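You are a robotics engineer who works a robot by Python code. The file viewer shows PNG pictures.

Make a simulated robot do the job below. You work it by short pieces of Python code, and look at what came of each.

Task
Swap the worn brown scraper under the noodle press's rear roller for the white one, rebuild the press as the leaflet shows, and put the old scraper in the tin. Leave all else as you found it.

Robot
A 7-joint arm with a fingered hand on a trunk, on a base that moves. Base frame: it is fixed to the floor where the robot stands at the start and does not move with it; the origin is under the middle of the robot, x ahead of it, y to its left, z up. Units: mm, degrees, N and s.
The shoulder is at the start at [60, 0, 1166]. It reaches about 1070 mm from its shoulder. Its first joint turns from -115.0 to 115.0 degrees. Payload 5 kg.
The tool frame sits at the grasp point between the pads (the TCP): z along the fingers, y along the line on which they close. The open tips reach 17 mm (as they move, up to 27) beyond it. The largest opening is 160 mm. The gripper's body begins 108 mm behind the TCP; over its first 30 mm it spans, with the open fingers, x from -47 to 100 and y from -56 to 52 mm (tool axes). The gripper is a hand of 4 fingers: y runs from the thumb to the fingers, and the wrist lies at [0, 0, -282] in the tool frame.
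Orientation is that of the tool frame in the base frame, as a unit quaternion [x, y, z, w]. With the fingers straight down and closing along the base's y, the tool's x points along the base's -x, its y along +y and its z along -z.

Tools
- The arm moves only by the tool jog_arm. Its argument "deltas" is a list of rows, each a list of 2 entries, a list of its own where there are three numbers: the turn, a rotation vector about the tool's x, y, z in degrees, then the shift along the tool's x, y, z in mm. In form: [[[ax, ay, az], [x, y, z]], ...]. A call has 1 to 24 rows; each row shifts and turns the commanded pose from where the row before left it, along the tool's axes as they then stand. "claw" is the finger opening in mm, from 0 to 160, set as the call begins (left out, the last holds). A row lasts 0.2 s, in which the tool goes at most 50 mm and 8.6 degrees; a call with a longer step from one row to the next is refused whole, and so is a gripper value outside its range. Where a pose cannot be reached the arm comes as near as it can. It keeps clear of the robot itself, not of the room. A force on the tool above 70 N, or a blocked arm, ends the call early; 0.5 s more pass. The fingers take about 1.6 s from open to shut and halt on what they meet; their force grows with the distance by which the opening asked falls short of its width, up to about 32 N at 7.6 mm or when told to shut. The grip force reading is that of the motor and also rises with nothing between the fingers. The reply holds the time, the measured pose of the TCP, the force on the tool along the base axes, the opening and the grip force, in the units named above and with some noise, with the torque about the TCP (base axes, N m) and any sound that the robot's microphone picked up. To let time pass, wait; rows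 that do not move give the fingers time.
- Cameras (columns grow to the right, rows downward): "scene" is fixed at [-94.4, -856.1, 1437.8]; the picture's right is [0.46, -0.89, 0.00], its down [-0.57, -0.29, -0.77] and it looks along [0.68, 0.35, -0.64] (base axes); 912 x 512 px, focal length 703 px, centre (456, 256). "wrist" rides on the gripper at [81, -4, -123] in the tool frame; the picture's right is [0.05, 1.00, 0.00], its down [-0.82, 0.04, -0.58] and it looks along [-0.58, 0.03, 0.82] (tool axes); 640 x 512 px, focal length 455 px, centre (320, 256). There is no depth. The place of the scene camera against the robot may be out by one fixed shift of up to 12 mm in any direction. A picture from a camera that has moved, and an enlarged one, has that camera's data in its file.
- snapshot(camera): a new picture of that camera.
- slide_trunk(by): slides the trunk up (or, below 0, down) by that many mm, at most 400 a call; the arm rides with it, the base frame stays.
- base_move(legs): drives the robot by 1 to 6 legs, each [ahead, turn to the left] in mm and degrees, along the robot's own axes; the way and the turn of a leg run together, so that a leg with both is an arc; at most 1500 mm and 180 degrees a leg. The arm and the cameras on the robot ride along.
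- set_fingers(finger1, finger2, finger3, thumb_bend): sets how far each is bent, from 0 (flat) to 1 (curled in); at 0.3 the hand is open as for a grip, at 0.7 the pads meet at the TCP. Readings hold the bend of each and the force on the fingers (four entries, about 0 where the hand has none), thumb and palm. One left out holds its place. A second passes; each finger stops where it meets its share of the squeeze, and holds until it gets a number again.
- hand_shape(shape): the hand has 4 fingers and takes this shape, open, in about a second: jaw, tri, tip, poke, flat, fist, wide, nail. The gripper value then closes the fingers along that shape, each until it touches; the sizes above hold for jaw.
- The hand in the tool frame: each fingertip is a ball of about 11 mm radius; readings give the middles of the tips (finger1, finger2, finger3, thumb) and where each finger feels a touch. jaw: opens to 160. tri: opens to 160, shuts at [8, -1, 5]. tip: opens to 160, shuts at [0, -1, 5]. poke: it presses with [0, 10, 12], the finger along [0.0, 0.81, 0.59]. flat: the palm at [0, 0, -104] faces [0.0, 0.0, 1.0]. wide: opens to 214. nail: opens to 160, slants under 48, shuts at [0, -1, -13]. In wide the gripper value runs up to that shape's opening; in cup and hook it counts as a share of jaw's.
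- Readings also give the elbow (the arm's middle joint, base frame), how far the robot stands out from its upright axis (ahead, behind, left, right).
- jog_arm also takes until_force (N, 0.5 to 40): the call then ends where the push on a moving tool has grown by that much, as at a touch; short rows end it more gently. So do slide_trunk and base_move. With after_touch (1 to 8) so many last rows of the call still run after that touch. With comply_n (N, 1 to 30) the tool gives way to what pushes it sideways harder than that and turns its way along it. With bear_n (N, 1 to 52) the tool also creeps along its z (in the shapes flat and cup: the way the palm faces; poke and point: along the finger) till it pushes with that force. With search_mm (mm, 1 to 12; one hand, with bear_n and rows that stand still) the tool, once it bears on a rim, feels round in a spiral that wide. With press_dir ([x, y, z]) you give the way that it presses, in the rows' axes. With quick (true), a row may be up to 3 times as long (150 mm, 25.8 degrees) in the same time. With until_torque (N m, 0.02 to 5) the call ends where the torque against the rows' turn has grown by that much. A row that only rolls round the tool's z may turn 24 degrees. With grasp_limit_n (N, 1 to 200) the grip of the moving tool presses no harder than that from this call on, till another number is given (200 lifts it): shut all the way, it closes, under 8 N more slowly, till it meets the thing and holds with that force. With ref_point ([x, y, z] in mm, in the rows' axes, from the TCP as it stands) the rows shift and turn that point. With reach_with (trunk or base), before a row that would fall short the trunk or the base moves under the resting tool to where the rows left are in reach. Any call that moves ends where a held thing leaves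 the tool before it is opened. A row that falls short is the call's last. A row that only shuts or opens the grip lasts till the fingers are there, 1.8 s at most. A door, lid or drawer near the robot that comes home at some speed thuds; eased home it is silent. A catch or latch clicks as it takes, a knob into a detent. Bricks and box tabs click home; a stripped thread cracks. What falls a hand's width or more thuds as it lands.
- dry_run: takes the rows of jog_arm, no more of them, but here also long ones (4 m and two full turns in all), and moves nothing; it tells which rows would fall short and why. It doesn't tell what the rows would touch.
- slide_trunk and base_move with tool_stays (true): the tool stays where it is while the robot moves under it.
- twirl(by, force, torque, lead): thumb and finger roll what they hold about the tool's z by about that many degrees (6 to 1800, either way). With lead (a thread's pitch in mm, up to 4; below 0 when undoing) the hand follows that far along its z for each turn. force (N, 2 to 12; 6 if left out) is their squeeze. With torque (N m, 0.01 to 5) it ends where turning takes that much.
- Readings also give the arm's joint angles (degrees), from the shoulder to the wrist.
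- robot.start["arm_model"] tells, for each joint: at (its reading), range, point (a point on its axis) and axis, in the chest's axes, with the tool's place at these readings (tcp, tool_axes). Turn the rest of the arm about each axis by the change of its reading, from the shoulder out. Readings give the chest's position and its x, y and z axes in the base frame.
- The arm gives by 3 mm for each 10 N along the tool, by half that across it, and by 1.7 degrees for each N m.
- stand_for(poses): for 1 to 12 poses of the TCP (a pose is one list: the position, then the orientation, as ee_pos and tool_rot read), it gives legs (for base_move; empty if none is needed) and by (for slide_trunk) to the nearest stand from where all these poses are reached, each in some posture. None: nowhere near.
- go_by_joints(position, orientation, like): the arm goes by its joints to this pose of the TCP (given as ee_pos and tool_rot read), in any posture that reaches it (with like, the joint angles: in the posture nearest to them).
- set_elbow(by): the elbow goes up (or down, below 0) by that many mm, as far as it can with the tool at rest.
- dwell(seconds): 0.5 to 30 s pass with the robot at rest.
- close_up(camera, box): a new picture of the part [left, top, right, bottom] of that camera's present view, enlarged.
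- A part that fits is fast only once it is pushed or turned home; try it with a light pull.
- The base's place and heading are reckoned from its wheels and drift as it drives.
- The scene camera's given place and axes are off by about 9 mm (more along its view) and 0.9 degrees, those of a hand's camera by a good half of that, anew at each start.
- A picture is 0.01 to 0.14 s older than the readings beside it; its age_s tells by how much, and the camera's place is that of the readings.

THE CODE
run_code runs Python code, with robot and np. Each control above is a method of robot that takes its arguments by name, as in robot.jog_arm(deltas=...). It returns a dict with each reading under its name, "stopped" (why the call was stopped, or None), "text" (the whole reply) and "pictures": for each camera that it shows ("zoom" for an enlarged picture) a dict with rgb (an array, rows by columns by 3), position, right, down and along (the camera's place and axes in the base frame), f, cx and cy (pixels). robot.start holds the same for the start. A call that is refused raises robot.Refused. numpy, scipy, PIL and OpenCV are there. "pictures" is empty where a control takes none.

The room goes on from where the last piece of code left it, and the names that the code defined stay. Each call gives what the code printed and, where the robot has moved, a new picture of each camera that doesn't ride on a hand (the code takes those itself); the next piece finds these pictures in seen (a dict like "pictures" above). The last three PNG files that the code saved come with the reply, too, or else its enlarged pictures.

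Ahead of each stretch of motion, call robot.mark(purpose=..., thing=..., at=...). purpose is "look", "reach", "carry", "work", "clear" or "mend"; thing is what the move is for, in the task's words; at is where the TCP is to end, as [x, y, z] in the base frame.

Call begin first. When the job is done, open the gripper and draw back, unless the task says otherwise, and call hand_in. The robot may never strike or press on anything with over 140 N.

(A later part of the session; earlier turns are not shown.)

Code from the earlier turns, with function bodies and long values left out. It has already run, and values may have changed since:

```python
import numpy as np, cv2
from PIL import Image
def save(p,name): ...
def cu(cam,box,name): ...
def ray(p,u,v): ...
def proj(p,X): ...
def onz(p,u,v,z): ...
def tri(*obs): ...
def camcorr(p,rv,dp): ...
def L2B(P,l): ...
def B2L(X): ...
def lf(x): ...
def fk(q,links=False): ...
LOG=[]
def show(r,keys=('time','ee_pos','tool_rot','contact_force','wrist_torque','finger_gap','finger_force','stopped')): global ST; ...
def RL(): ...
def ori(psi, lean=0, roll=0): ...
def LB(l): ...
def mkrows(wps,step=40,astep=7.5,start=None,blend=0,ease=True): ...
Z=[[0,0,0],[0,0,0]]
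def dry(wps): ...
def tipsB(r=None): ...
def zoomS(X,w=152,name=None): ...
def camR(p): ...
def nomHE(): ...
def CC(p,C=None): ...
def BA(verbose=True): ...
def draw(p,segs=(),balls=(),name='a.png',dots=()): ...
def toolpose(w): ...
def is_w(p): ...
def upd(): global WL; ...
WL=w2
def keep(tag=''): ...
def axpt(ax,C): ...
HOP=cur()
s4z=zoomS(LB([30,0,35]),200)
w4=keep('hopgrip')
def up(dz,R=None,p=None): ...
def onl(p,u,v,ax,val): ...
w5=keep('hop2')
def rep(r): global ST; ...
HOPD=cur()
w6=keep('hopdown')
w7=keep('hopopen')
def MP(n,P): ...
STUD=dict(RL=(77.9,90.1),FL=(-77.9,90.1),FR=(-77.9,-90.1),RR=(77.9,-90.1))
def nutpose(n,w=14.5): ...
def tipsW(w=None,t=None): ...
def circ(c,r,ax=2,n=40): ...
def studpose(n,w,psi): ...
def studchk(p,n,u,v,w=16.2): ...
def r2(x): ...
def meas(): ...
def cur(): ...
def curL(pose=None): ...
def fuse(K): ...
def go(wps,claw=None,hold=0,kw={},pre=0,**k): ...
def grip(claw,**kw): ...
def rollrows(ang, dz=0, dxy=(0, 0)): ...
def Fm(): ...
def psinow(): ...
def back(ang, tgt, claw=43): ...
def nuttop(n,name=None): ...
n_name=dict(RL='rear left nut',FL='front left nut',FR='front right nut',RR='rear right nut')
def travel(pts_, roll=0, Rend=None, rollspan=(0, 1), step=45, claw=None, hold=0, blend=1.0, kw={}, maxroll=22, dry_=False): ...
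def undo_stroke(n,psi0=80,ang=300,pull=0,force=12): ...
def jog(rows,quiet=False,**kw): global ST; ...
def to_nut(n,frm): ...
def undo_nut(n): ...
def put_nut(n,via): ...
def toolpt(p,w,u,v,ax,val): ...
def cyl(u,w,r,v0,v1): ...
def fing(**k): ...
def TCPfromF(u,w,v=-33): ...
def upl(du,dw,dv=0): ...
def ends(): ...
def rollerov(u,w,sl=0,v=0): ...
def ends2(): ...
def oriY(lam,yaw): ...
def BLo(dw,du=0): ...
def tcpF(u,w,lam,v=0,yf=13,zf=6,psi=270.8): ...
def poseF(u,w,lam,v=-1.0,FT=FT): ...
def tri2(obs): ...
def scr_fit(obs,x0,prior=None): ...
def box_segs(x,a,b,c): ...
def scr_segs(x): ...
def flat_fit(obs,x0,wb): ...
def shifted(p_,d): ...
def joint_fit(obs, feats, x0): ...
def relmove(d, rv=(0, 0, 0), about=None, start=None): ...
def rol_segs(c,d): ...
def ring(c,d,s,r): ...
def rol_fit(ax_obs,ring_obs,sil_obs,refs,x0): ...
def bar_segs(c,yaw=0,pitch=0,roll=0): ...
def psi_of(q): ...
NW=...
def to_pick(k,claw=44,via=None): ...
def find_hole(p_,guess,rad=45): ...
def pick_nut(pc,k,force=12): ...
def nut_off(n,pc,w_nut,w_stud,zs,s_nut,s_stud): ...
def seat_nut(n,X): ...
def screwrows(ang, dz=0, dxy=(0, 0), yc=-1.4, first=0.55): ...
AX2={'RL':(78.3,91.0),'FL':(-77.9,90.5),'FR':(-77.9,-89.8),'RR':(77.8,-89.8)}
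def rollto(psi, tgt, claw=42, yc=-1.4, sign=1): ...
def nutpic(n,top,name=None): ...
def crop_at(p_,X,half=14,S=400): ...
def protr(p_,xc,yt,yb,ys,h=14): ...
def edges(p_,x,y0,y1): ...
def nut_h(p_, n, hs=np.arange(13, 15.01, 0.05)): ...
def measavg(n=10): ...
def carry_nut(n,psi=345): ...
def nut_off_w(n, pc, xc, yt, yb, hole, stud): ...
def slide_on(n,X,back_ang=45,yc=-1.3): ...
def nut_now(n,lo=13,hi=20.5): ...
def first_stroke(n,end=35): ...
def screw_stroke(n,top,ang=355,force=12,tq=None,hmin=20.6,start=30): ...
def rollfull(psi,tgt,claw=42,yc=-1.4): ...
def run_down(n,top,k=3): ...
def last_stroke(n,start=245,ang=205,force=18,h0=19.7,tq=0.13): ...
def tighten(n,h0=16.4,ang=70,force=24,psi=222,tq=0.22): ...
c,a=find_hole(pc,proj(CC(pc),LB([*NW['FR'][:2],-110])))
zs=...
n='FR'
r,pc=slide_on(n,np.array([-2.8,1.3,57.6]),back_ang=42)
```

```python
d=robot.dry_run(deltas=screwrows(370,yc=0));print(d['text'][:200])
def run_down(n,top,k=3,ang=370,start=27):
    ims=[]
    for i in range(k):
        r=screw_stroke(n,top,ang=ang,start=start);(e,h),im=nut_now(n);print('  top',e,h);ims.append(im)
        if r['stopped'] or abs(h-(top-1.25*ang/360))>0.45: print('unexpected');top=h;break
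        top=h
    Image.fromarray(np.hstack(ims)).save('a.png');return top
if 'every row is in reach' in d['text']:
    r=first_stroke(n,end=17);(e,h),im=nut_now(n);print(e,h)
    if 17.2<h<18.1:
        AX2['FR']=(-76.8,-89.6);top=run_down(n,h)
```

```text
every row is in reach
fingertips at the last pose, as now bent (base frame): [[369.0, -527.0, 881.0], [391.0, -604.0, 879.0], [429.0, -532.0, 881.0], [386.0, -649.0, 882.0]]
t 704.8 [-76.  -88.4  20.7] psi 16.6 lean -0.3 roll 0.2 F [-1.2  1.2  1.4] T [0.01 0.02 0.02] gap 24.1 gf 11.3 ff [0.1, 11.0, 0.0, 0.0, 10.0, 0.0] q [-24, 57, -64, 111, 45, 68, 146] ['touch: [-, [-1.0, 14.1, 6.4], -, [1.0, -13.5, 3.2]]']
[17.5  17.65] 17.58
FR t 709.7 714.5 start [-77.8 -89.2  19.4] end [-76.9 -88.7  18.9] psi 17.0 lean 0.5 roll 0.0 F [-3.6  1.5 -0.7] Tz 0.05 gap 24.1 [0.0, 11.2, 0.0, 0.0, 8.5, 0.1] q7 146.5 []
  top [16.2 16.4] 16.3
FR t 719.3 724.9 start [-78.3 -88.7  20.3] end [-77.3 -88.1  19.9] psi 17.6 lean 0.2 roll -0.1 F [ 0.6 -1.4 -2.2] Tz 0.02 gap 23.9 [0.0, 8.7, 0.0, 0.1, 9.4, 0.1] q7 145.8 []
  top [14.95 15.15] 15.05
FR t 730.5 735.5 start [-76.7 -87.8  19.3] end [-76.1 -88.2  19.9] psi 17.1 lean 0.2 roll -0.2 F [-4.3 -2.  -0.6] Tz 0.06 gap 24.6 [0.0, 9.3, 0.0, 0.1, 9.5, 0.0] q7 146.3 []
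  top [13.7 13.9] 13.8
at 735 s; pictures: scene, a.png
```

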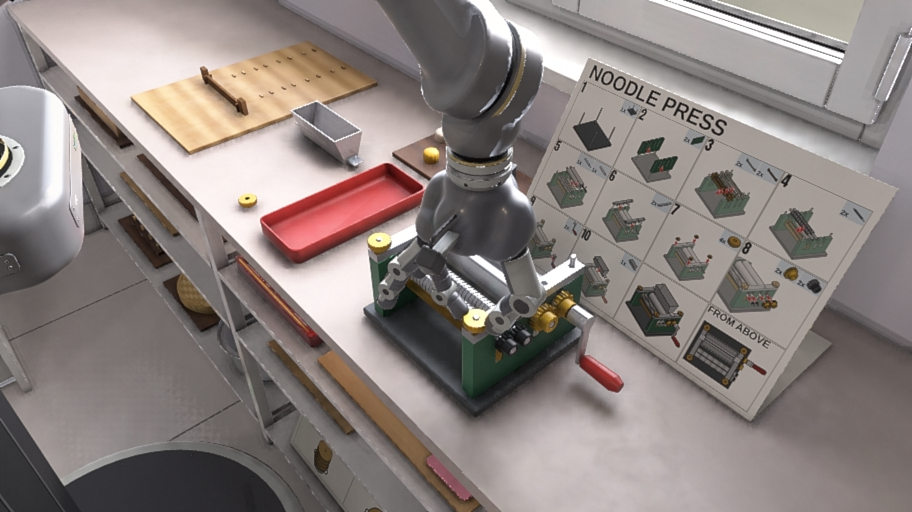

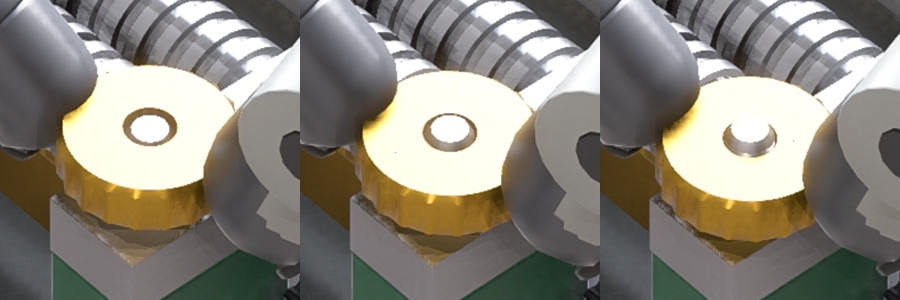

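```python
AX2['FR']=(-77.4,-89.4)
r=tighten('FR',h0=16.8,ang=78);pc=cu('wrist',[200,140,425,320],'c.png')
(e,h),im=nut_now('FR');print(e,h);Image.fromarray(im).save('a.png')
```

```text
t 740.3 [-76.1 -91.4  15.6] psi 222.4 lean 0.2 roll -0.2 F [-0.1 -0.1  0. ] T [0. 0. 0.] gap 41.0 gf 0.1 ff [0.0, 0.0, 0.0, 0.1, 0.0, 0.0] q [12, 35, -14, 111, 3, 41, -16] []
t 744.1 [-78.1 -91.4  15.2] psi 144.5 lean 0.6 roll -0.2 F [-2.2 -0.7  0.4] T [-0.06  0.02  0.2 ] gap 24.5 gf 24.4 ff [0.0, 23.5, 0.0, 0.0, 21.3, 0.0] q [-3, 40, -34, 111, 21, 46, 46] ['touch: [-, [-2.2, 12.2, 6.1], -, [2.2, -15.9, 3.5]]']
[None, [-2.2, 12.2, 6.1], None, [2.2, -15.9, 3.5]]
[13.25 13.55] 13.4
at 744 s; pictures: scene, c.png, a.png
```

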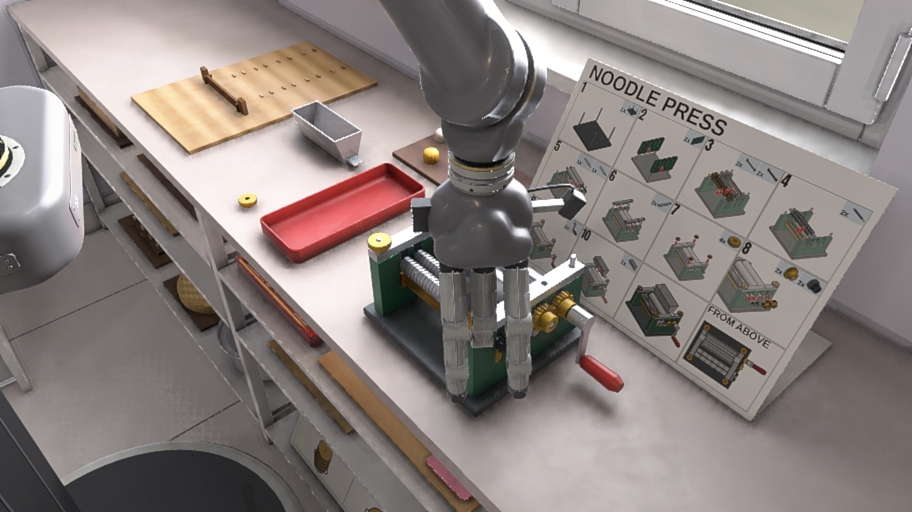

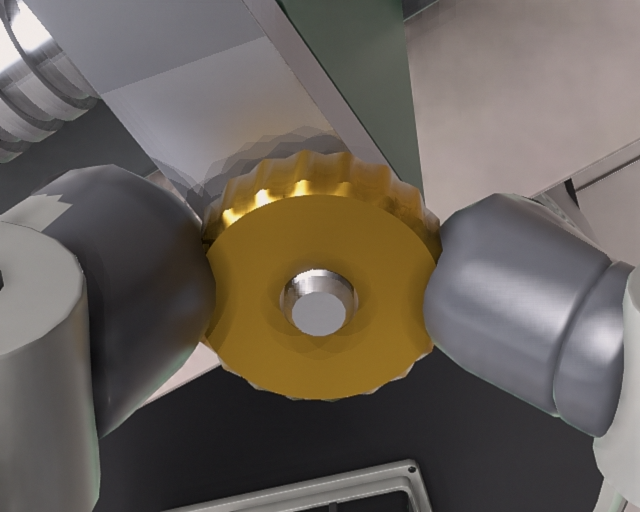

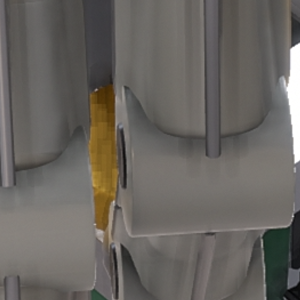

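```python
ph=cu('wrist',[258,200,364.67,285.33],'a.png')
def protr_auto(p_):
    im=np.asarray(p_['rgb']).astype(float);r_,g_,b_=im[...,0],im[...,1],im[...,2]
    grey=((r_-b_)<45).astype(np.uint8);n_,lab,st,cen=cv2.connectedComponentsWithStats(grey)
    i=np.argmin(np.linalg.norm(cen[1:]-[320,280],axis=1)+1e3*(st[1:,4]<3000))+1;x_,y_,w_,h_,_=st[i];print('stud box',x_,y_,w_,h_)
protr_auto(ph)
```

```text
stud box 251 207 148 142
at 744 s; pictures: a.png
```

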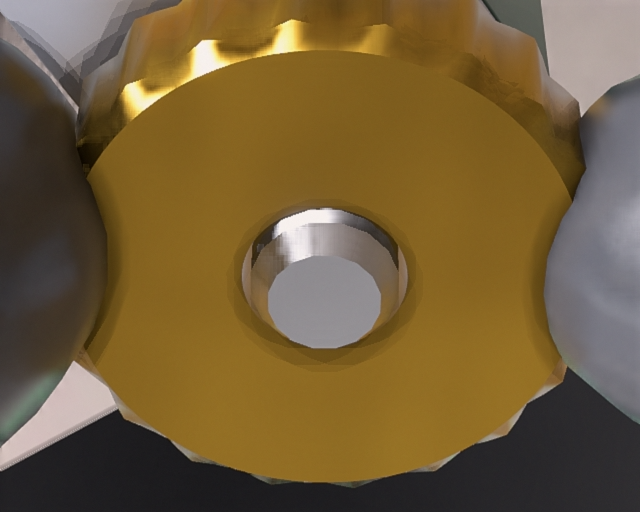

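```python
robot.mark(purpose='clear',thing=n_name['FR'],at=LB([*STUD['FR'],55]).round(1).tolist())
r=jog([Z,[[0,0,0],[0,0,-12]],[[0,0,0],[0,0,-22]]],claw=44,quiet=True)
pc=to_pick('RR',via=[(-80,-50,70,35)])
print('FR now',nut_now('FR')[0],'FL',nut_now('FL')[0])
draw(pc,[circ([*NW['RR'][:2],-110],14),circ([*NW['RR'][:2],-110],4.2)],name='c.png')
c,a=find_hole(pc,proj(CC(pc),LB([*NW['RR'][:2],-110])));print(c,a,onl(pc,c[0],c[1],2,-110))
if 1800<a<2800:
    pg=pick_nut(pc,'RR')
    if ST['finger_gap']>20: pc,zs=carry_nut('RR')
```

```text
t 749.7 [-97.7 451.4 -85.1] psi 10.7 lean 0.5 roll -0.2 Fm [ 0.2 -0.1 -0.5] T [-0.02  0.01  0.01] gap 45.4 gf 0.2 ff [0.0, 0.0, 0.0, 0.1, 0.1, 0.1] q [-37, 41, 10, 126, -30, 18, -53] []
FR now (array([13.65, 13.8 ]), 13.73) FL (array([13.9 , 14.05]), 13.98)
[316.38 250.69] 2264 [ -93.98  451.19 -110.  ]
hole px [316.4 250.7] 2264 nut [ -94.   451.2 -110. ] shift [3.5 1.1]
t 750.5 [-94.4 451.5 -99.5] psi 10.6 lean 0.4 roll -0.2 F [-0.1  0.1  0. ] T [-0.01 -0.03 -0.01] gap 45.4 gf 0.1 ff [0.1, 0.1, 0.1, 0.1, 0.0, 0.1] q [-38, 43, 9, 124, -30, 17, -52] []
t 751.8 [ -94.7  452.5 -104.2] psi 10.7 lean 0.4 roll -0.1 F [-0.   0.3  2.7] T [ 0.09 -0.01 -0.02] gap 44.8 gf 0.0 ff [0.0, 2.4, 0.1, 0.1, 0.0, 0.1] q [-39, 44, 9, 124, -30, 16, -52] ['touch: [-, [-4.3, 31.9, 18.4], -, -]', "stopped in row 3: the force on the tool changed by as much as was asked; the commanded pose now lies on the row's line, as far along as the tool got"]
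t 752.9 [ -94.4  452.1 -104. ] psi 10.7 lean 0.4 roll -0.3 Fm [-0.2 -0.2  3. ] T [ 0.01 -0.05  0.01] gap 23.7 gf 10.2 ff [0.1, 3.1, 0.1, 0.0, 3.6, 0.0] q [-39, 44, 9, 124, -30, 16, -52] ['touch: [-, [-2.1, 16.7, 11.4], -, [-2.8, -22.2, 10.8]]']
t 753.8 [ -94.7  451.9 -104.7] psi 10.7 lean 0.4 roll -0.2 Fm [-0.1 -0.4  0.7] T [-0.03 -0.02 -0.03] gap 26.6 gf 12.2 ff [0.0, 9.9, 0.0, 0.0, 10.9, 0.0] q [-39, 44, 9, 124, -30, 16, -52] ['touch: [-, [0.6, 13.2, 5.5], -, [1.0, -17.9, 5.6]]']
[-0.4, 20.7, 6.2] [-0.3, -26.5, 4.4] [None, [0.6, 13.2, 5.5], None, [1.0, -17.9, 5.6]]
t 757.4 [ 77.8 -89.7  61. ] psi 344.9 lean 0.0 roll -0.0 Fm [ 0.2 -0.1 -0.3] T [0.02 0.01 0.  ] gap 26.0 gf 11.7 ff [0.1, 9.8, 0.1, 0.0, 9.8, 0.1] q [22, 44, 10, 84, -25, 61, -118] ['touch: [-, [-1.1, 13.9, 5.4], -, [0.7, -16.2, 4.5]]']
at 757 s; pictures: scene, c.png, a.png, b.png
```

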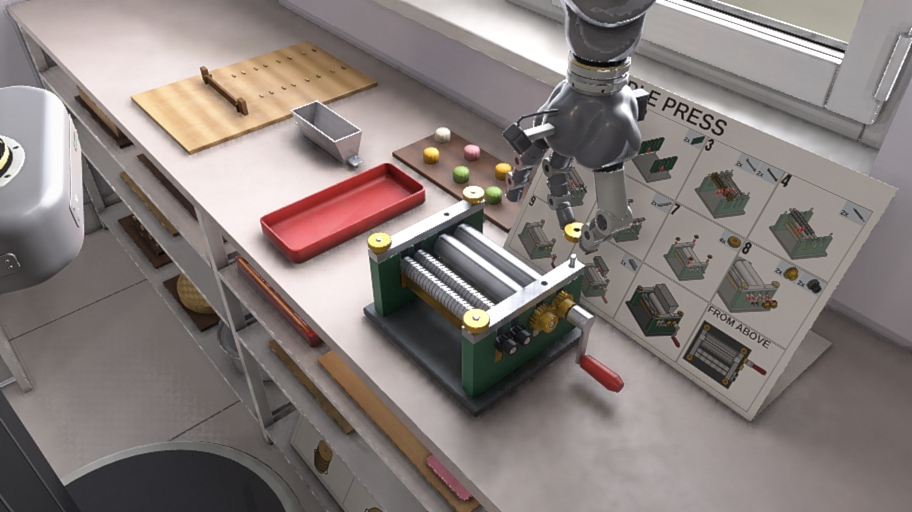

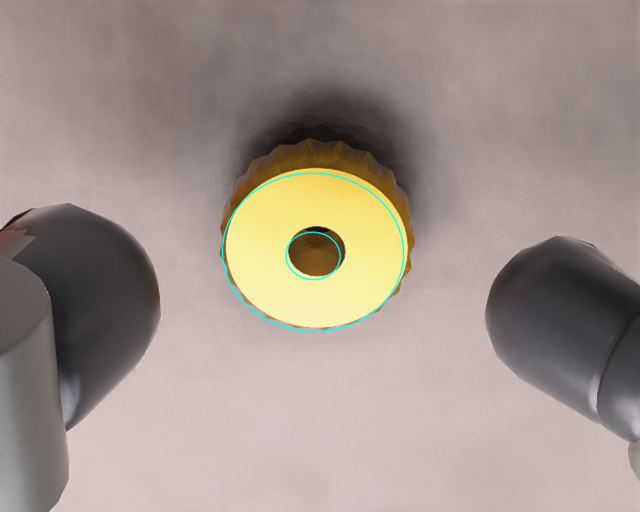

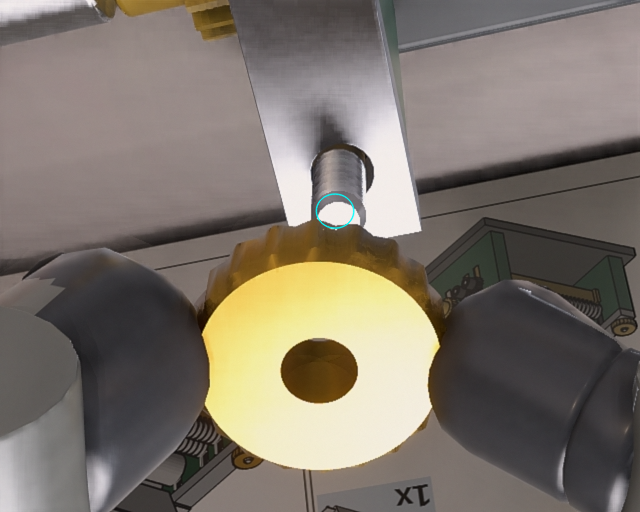

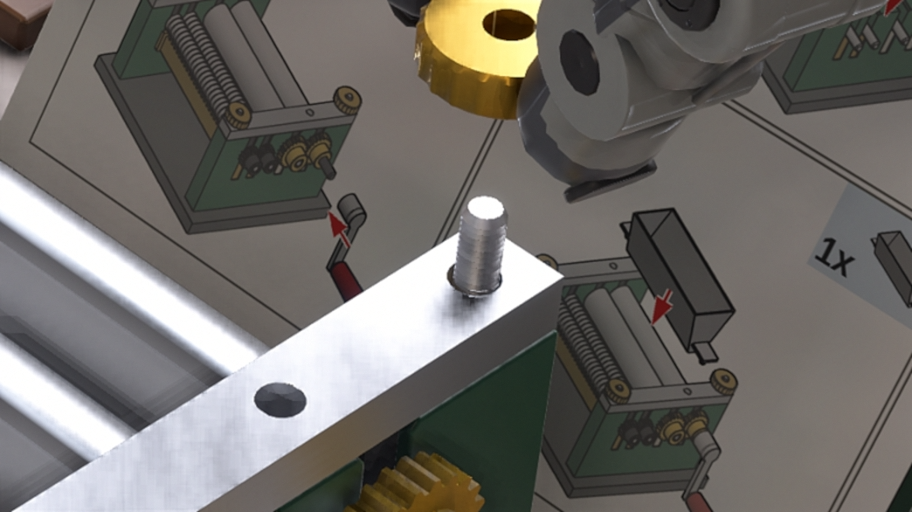

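```python
n='RR'
X,T0=nut_off_w(n,pc,320,262,469,(319.5,371),(338,219.5))
X2=nut_off(n,pc,(319.5,371),(338,219.5),zs,(509,24),(486,207))
Xm=(X+X2)/2;print(Xm)
if np.linalg.norm((X-X2)[:2])<2:
    r,pc=slide_on(n,Xm,back_ang=42);print(nut_now(n)[0])
```

```text
stud err [1.4 0.2] top [-1.2 -1.5 56.4] L 27.91 tilt 1.2 bottom [-1.  -1.6] TCP [ 78.1 -89.8  60.8]
stud err scene [-0.4 -0.4] wrist [1.4 0.2] | tri [-1.9 -1.3 57.5] [0.01, 0.01] | h 56.4 wrist only [-1.2 -1.5] scene only [-0.7 -0.4] | TCP [ 77.8 -89.7  61. ]
[-1.43 -1.43 56.96]
t 758.7 [ 78.7 -88.2  36.5] psi 344.9 lean 0.0 roll -0.0 F [-0.5 -1.1  0.1] T [ 0.01  0.02 -0.02] gap 26.0 gf 12.2 ff [0.0, 9.8, 0.0, 0.0, 9.7, 0.0] q [22, 46, 10, 84, -25, 59, -117] ['touch: [-, [-0.3, 13.6, 6.2], -, [2.5, -15.4, 4.0]]']
low hover residual [ 0.6 -0.1  0.5]
t 761.0 [ 77.8 -87.7  23.2] psi 21.9 lean -0.0 roll -0.2 F [1.3 1.4 1. ] T [-0.01  0.01  0.02] gap 22.6 gf 11.8 ff [0.0, 10.7, 0.1, 0.0, 10.4, 0.1] q [27, 48, 18, 84, -33, 58, -148] ['touch: [-, [-0.6, 13.7, 6.0], -, [1.1, -15.5, 5.0]]', "stopped in row 8: the force on the tool changed by as much as was asked; the commanded pose now lies on the row's line, as far along as the tool got"]
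h 18.8
(array([18.5 , 18.65]), 18.58)
at 761 s; pictures: scene, t.png, b.png, c.png
```

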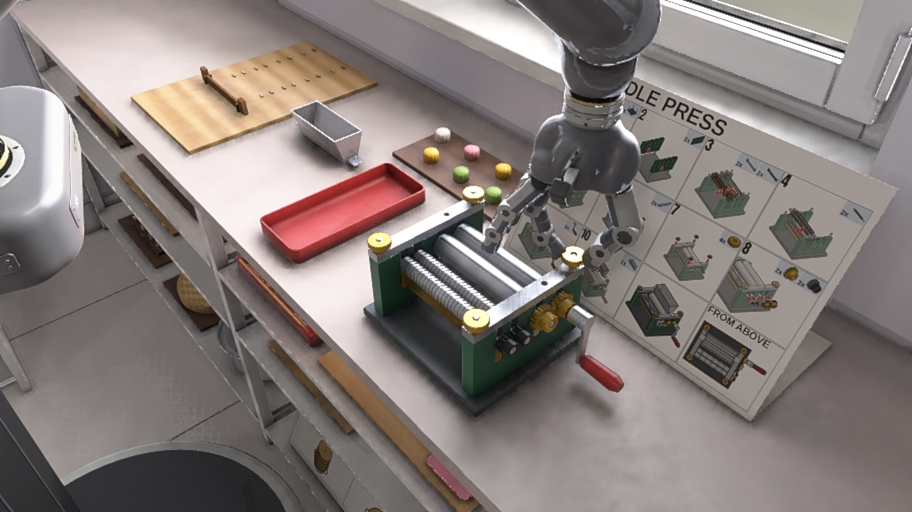

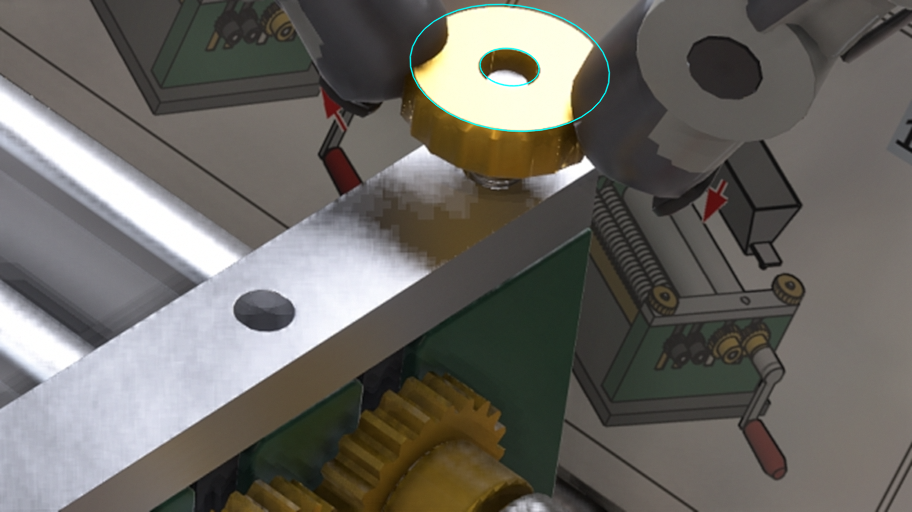

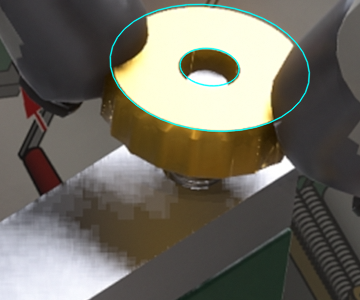

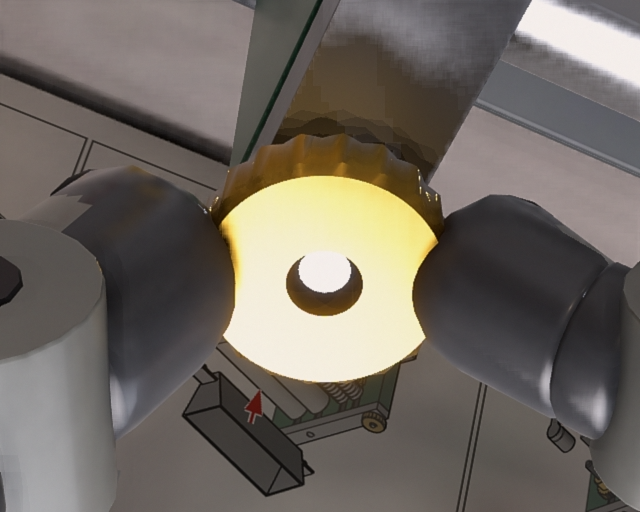

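```python
d=robot.dry_run(deltas=screwrows(366,yc=0));print(d['text'][:200])
if 'every row is in reach' in d['text']:
    r=first_stroke(n,end=16);(e,h),im=nut_now(n);print(e,h)
    if 16.9<h<17.9:
        AX2['RR']=(78.4,-89.4);top=run_down(n,h,ang=373,start=30)
```

```text
every row is in reach
fingertips at the last pose, as now bent (base frame): [[514.0, -587.0, 881.0], [535.0, -664.0, 880.0], [573.0, -593.0, 881.0], [529.0, -707.0, 883.0]]
t 766.5 [ 78.7 -88.2  21.3] psi 15.6 lean -0.0 roll -0.3 F [-1.1 -0.2  3.4] T [-0.02  0.01  0.02] gap 22.7 gf 12.0 ff [0.0, 10.7, 0.0, 0.0, 10.8, 0.0] q [-23, 68, -65, 85, 41, 82, 162] ['touch: [-, [0.0, 12.8, 5.2], -, [0.9, -15.5, 5.0]]']
[17.25 17.4 ] 17.33
RR t 771.6 776.8 start [ 76.7 -87.5  20.6] end [ 77.9 -87.4  19.5] psi 17.2 lean -0.1 roll 0.4 F [-0.8  0.2  0.6] Tz 0.04 gap 23.0 [0.0, 10.3, 0.0, 0.1, 10.0, 0.0] q7 160.4 []
  top [15.95 16.1 ] 16.03
RR t 781.7 786.9 start [ 78.7 -88.   20.2] end [ 78.5 -88.4  20.2] psi 17.4 lean 0.0 roll 0.3 F [-0.5 -0.6 -0.5] Tz 0.01 gap 23.3 [0.0, 9.9, 0.0, 0.1, 10.8, 0.1] q7 160.4 []
  top [14.7  14.85] 14.78
RR t 792.0 797.0 start [ 78.4 -88.1  20.1] end [ 78.3 -87.6  21. ] psi 17.2 lean -0.3 roll 0.3 F [-0.8 -1.3  0.1] Tz -0.01 gap 24.0 [0.1, 7.9, 0.0, 0.1, 8.6, 0.0] q7 160.4 []
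  top [13.45 13.6 ] 13.53
at 797 s; pictures: scene, a.png
```

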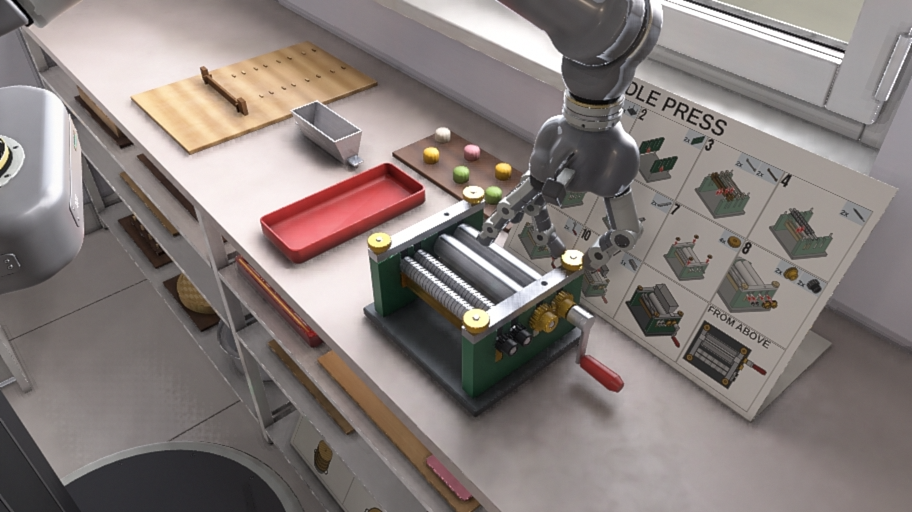

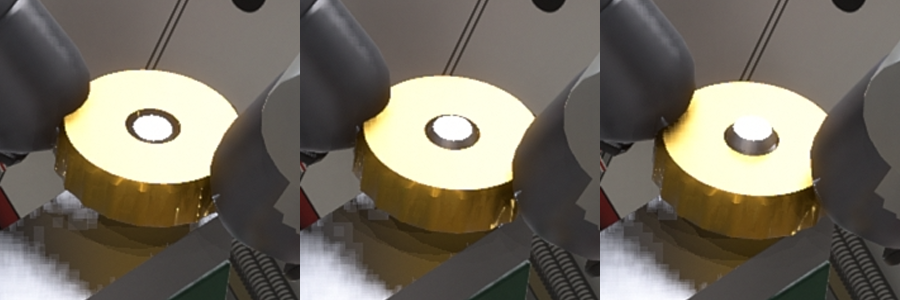

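```python
r=tighten('RR',h0=17.0,ang=76);ph=cu('wrist',[258,200,364.67,285.33],'a.png');protr_auto(ph)
```

```text
t 801.1 [ 81.1 -90.6  17.3] psi 222.6 lean 0.0 roll 0.3 F [0.4 0.7 0.2] T [-0.01 -0.   -0.01] gap 42.1 gf 0.0 ff [0.0, 0.0, 0.1, 0.0, 0.0, 0.1] q [5, 49, -15, 84, -1, 58, -10] []
t 804.7 [ 79.7 -89.9  15.8] psi 146.4 lean -0.0 roll 0.4 F [-4.5  0.5  0.2] T [-0.07  0.04  0.22] gap 24.5 gf 24.0 ff [0.1, 21.6, 0.0, 0.0, 20.7, 0.1] q [-7, 53, -34, 84, 17, 63, 52] ['touch: [-, [-2.0, 15.3, 5.8], -, [2.1, -14.6, 4.3]]']
[None, [-2.0, 15.3, 5.8], None, [2.1, -14.6, 4.3]]
stud box 267 198 165 142
at 805 s; pictures: scene, a.png
```

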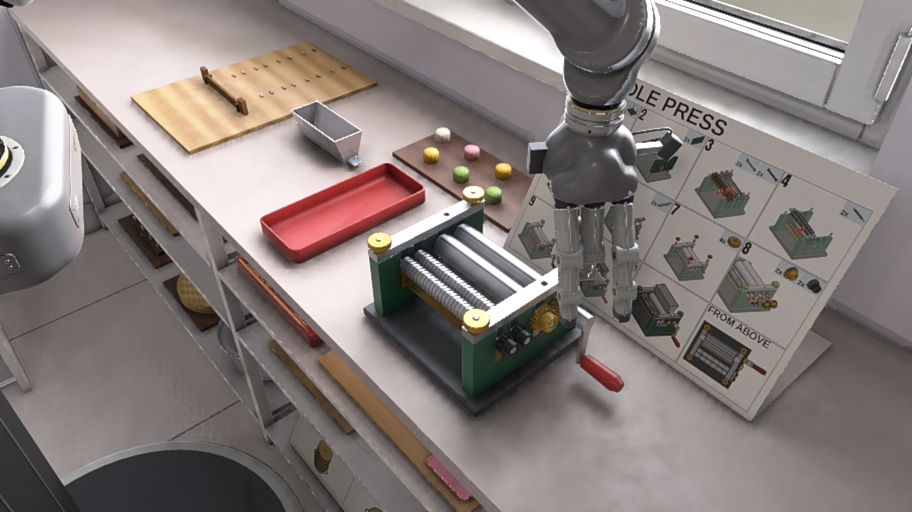

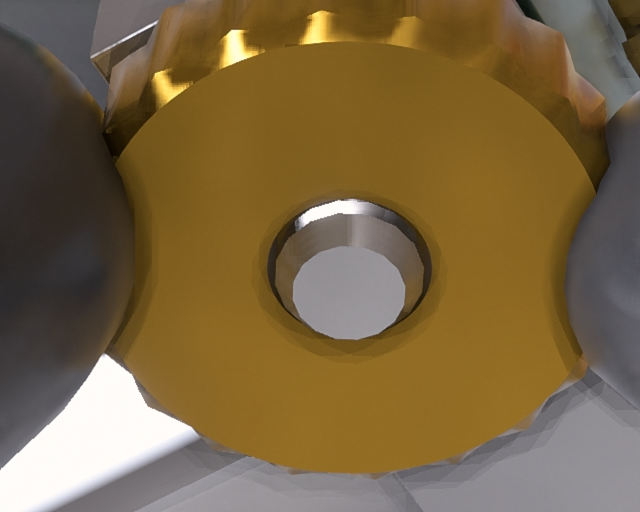

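```python
print(curL(HOP),curL(HOPD))
for nm in ('w3','w4','w5','w6','w7'): print(nm,curL(toolpose(globals()[nm])))
Image.fromarray(np.vstack([np.hstack([np.asarray(w4['rgb']),np.asarray(w5['rgb'])]),np.hstack([np.asarray(w6['rgb']),np.asarray(w7['rgb'])])]).astype(np.uint8)).save('a.png')
zH=zoomS(LB([100,514,-95]),130,'b.png');save(s4z,'c.png')
for L in LOG:
    if L['time']<33: print(L['time'],B2L(np.array(L['ee_pos'])).round(1),int(psi_of(L['tool_rot'])),L['finger_gap'],L['finger_force'],'F',RL().inv().apply(L['contact_force']).round(1),L.get('touch'))
```

```text
(array([29.3, -4.3, 38.6]), 'psi 90.1 lean 0.3 roll -0.1') (array([101.3, 511.6, -73.2]), 'psi 90.1 lean 0.2 roll -0.1')
w3 (array([29.1, -3.7, 38.3]), 'psi 90.1 lean 0.3 roll -0.1')
w4 (array([29.1, -3.6, 38.1]), 'psi 90.1 lean 0.3 roll -0.1')
w5 (array([100.8, 514.8, -53.6]), 'psi 90.1 lean 0.3 roll -0.1')
w6 (array([101.1, 512.4, -73.8]), 'psi 90.1 lean 0.2 roll -0.1')
w7 (array([100.8, 512.1, -74.1]), 'psi 90.1 lean 0.1 roll -0.0')
11.7 [-318.7   51.6  153.7] 22 160.0 0.1 F [ 0.5 -0.5  0.1] None
12.8 [-249.5   65.1  154.4] 29 160.0 0.0 F [ 0.8 -0.2  0.1] None
14.8 [-73.4 -39.6 131.4] 65 160.0 0.1 F [0.2 0.3 0.6] None
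16.6 [ 43.3   6.  105.3] 90 102.3 0.2 F [ 0.2 -0.2  0.6] None
17.8 [29.5 -4.6 38.8] 90 84.4 0.2 F [-1.2 -0.5 -0.9] None
21.3 [28.6 -2.1 61. ] 90 47.5 11.9 F [-0.4  0.1 -0.7] [[30.1, 25.6, 4.6], [0.1, 25.1, 4.2], [-30.0, 24.8, 4.1], [-0.8, -28.3, -1.1]]
25.3 [ 99.7 514.4 -54.3] 90 46.9 11.7 F [ 0.1  0.  -1.6] [[29.5, 24.9, 3.9], [0.2, 24.6, 4.1], [-29.4, 25.4, 4.7], [0.2, -28.3, -0.8]]
27.8 [100.6 512.7 -74. ] 90 47.7 11.9 F [ 0.7 -0.3 -1.1] [[29.8, 24.8, 2.7], [0.0, 25.5, 2.8], [-29.6, 25.2, 3.7], [-0.1, -29.2, -0.6]]
32.6 [77.7 88.8 89. ] 179 83.7 0.0 F [-0.1 -0.9 -0.4] None
at 805 s; pictures: a.png, b.png, c.png
```

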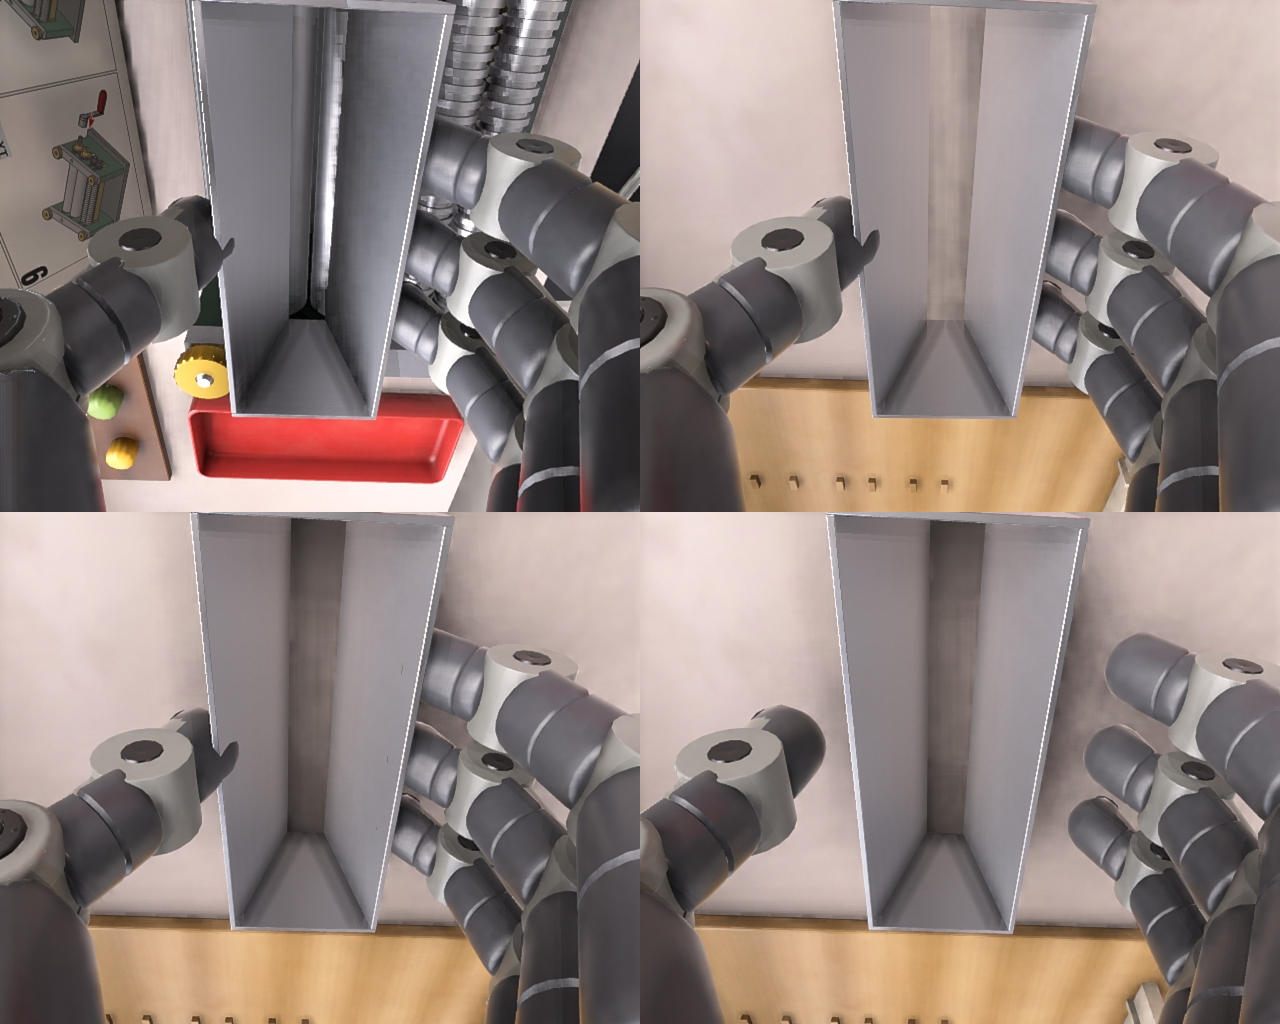

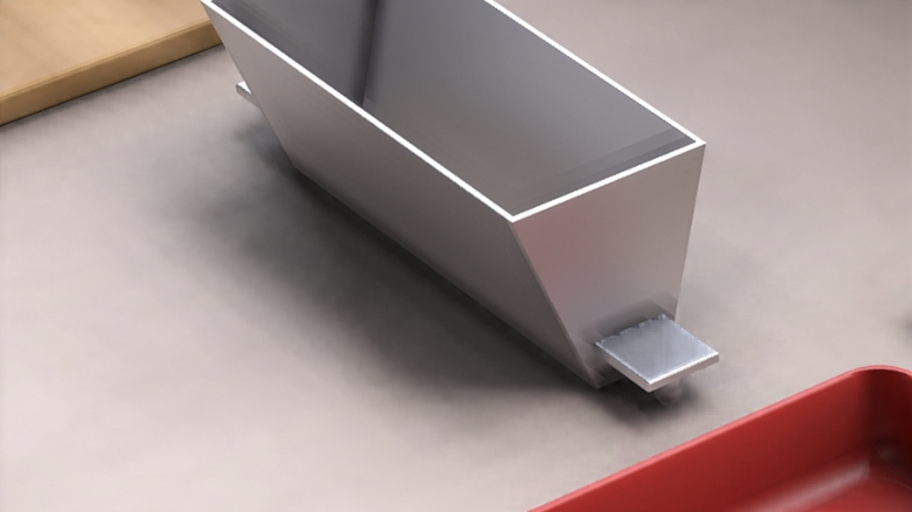

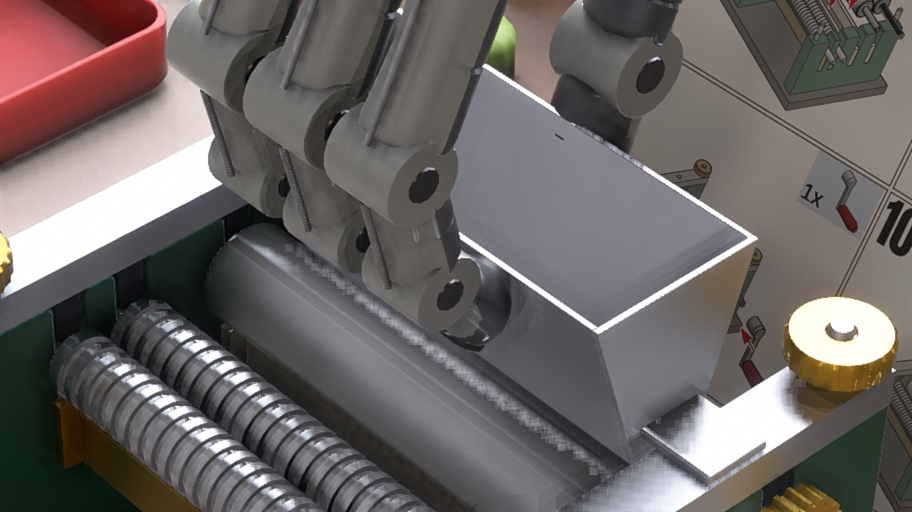

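```python
robot.mark(purpose='clear',thing=n_name['RR'],at=LB([*STUD['RR'],55]).round(1).tolist())
r=jog([Z,[[0,0,0],[0,0,-13]],[[0,0,0],[0,0,-26]]],claw=44,quiet=True)
r=robot.hand_shape(shape='jaw');rep(r)
robot.mark(purpose='reach',thing='hopper',at=LB([101.5,512,-74]).round(1).tolist())
r=travel([(72,-40,72,35),(90,440,55,75),(101.5,512,0,50),(101.5,512,-48,25)],roll=90-psinow(),rollspan=(0,2),Rend=ori(90),claw=80,hold=2,kw=dict(quick=True))
w=WL;save(w,'a.png');zs=zoomS(LB([30,0,0]),240,'b.png')
print('RR',nut_now('RR')[0],{k:nut_now(k)[0][1] for k in STUD})
hR=zoomS(LB([30,-90,0]),90);hL=zoomS(LB([30,90,0]),90)
Image.fromarray(np.hstack([np.asarray(hR['rgb'])[156:356,306:606],np.asarray(hL['rgb'])[156:356,306:606]]).astype(np.uint8)).resize((1200,400)).save('c.png')
```

```text
t 808.4 [ 78.5 -89.6  54.4] psi 146.6 lean -0.1 roll 0.5 F [-0.2 -0.1  0.2] T [-0.    0.01 -0.01] gap 159.9 gf 0.0 ff [0.0, 0.0, 0.1, 0.0, 0.1, 0.0] q [-8, 50, -36, 84, 14, 67, 52] []
t 811.7 [ 95.6 513.5 -44.6] psi 90.5 lean -0.1 roll 0.4 Fm [ 0.4  0.1 -0. ] T [-0.03 -0.07 -0.02] gap 80.6 gf 0.2 ff [0.0, 0.0, 0.0, 0.1, 0.0, 0.0] q [-73, 62, -46, 88, 37, 62, 154] []
RR (array([13.4 , 13.55]), 13.48) {'RL': 13.7, 'FL': 13.98, 'FR': 13.73, 'RR': 13.48}
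at 812 s; pictures: scene, a.png, b.png, c.png
```

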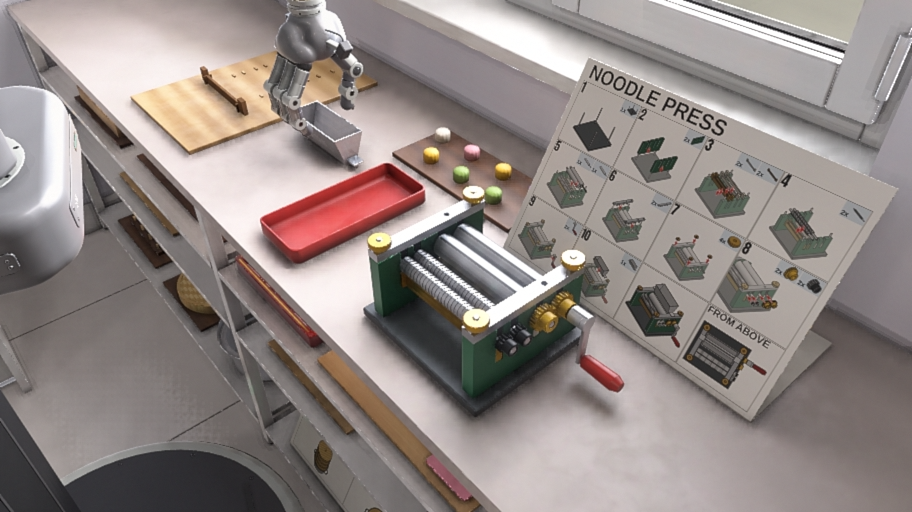

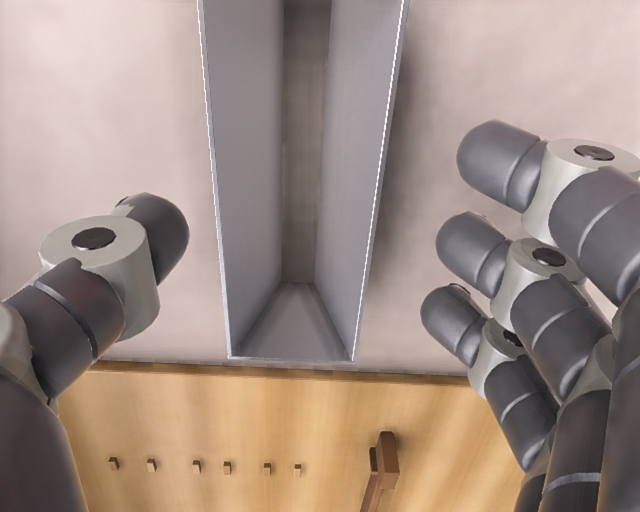

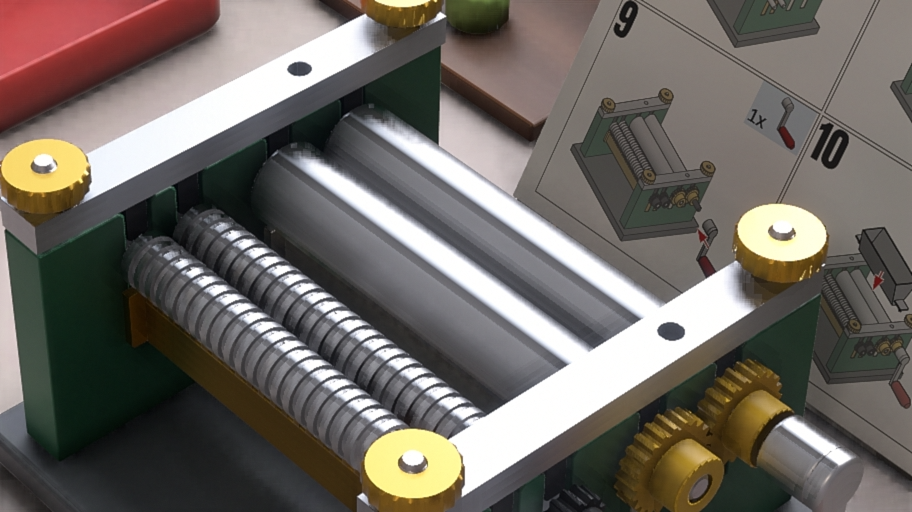

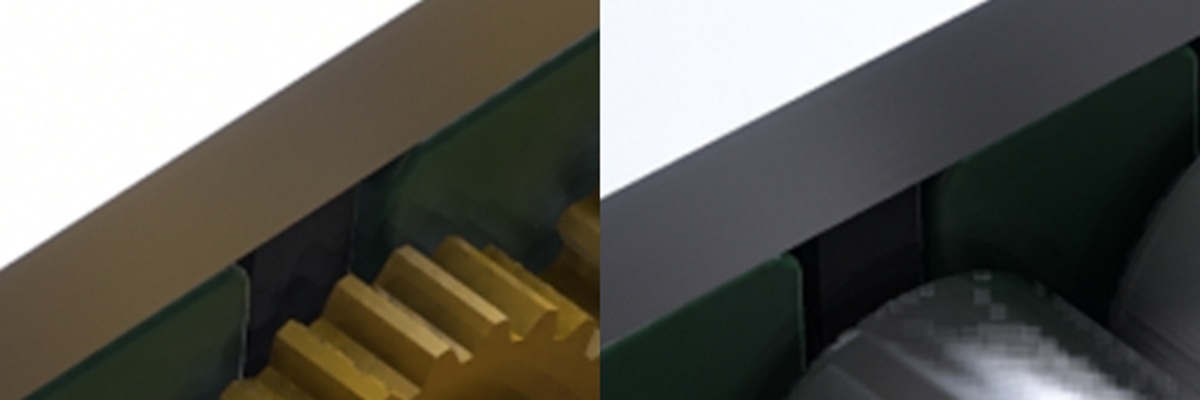

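```python
fuse(1)
print('holes',onl(zs,671,331,2,0).round(1),onl(zs,300,69,2,0).round(1))
for nm,pic,pts_,h in (('w4',w4,[(233,415),(376,419),(192,0),(450,13)],41),('w6',w6,[(232,417),(375,420),(192,1),(453,6)],-71),('w7',w7,[(228,417),(373,421),(187,2),(448,13)],-71),('now',w,[(228,359),(354,362),(196,0),(410,0)],-71)):
    Q=np.array([onl(pic,a,b,2,h) for a,b in pts_]);print(nm,Q[:,:2].round(1).tolist(),'far mid',Q[:2].mean(0).round(1),'near mid',Q[2:].mean(0).round(1),'TCP',B2L(toolpose(pic)[0]).round(1))
```

```text
holes [ 29.6 -89.8   0. ] [30.  89.6  0. ]
w4 [[59.7, 79.2], [0.7, 78.7], [60.4, -70.3], [2.2, -70.8]] far mid [30.2 78.9 41. ] near mid [ 31.3 -70.6  41. ] TCP [29.1 -3.6 38.1]
w6 [[132.3, 596.9], [73.0, 595.6], [132.4, 445.9], [73.8, 443.8]] far mid [102.6 596.2 -71. ] near mid [103.1 444.8 -71. ] TCP [101.1 512.4 -73.8]
w7 [[133.5, 596.2], [73.5, 595.5], [133.1, 445.8], [74.4, 444.9]] far mid [103.5 595.9 -71. ] near mid [103.8 445.3 -71. ] TCP [100.8 512.1 -74.1]
now [[132.5, 597.9], [73.7, 595.8], [133.1, 450.8], [73.3, 447.2]] far mid [103.1 596.9 -71. ] near mid [103.2 449.  -71. ] TCP [ 95.1 514.  -44.2]
at 812 s; pictures: none, as the robot has not moved
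```

```python
r=go([(LB([101.8,513.2,-58]),ori(90.2),9),(LB([101.8,513.2,-74]),ori(90.2),9)],ease=False,hold=1)
r=grip(0,grasp_limit_n=12)
if r['finger forces'][4]<6: r=jog([Z,Z],claw=0)
print(r.get('touch'));wg=WL
robot.mark(purpose='carry',thing='hopper',at=LB([28.5,-7,38]).round(1).tolist())
r=travel([(101.8,513,-30,22),(90,440,70,50),(35,90,92,60),(28.6,-7,84,35),(28.6,-7,56,12)],Rend=ori(90),hold=3,kw=dict(quick=True))
w=WL;print(r.get('touch'))
Image.fromarray(np.hstack([np.asarray(w4['rgb']),np.asarray(w['rgb'])]).astype(np.uint8)).save('a.png')
hR=zoomS(LB([30,-88,22]),110,'b.png');hL=zoomS(LB([30,88,22]),110,'c.png')
```

```text
t 813.1 [102.2 512.4 -72.9] psi 90.1 lean 0.2 roll -0.1 F [ 0.5 -0.3  0.4] T [-0.01  0.01 -0.01] gap 80.6 gf 0.1 ff [0.0, 0.1, 0.1, 0.0, 0.0, 0.1] q [-72, 66, -45, 86, 38, 61, 155] []
t 815.2 [101.8 512.6 -73.5] psi 90.1 lean 0.2 roll -0.1 Fm [-0.2  0.1  0.1] T [-0.01 -0.    0.01] gap 47.9 gf 12.3 ff [3.7, 4.7, 3.7, 0.0, 11.5, 0.0] q [-72, 66, -45, 86, 38, 61, 155] ['touch: [[29.9, 25.0, 3.0], [0.0, 24.6, 4.7], [-29.6, 24.9, 2.6], [-0.3, -27.9, -1.0]]']
[[29.9, 25.0, 3.0], [0.0, 24.6, 4.7], [-29.6, 24.9, 2.6], [-0.3, -27.9, -1.0]]
t 819.3 [30.4 -6.9 55.8] psi 90.1 lean 0.2 roll -0.0 Fm [ 0.5  0.  -1.2] T [-0.02 -0.02  0.01] gap 47.2 gf 12.8 ff [3.6, 4.2, 3.6, 0.0, 11.0, 0.0] q [-27, 46, -51, 102, 27, 63, 103] ['touch: [[30.1, 25.5, 3.8], [0.2, 24.8, 4.5], [-30.0, 25.0, 2.8], [-0.2, -27.3, 0.4]]']
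[[30.1, 25.5, 3.8], [0.2, 24.8, 4.5], [-30.0, 25.0, 2.8], [-0.2, -27.3, 0.4]]
at 819 s; pictures: scene, a.png, b.png, c.png
```

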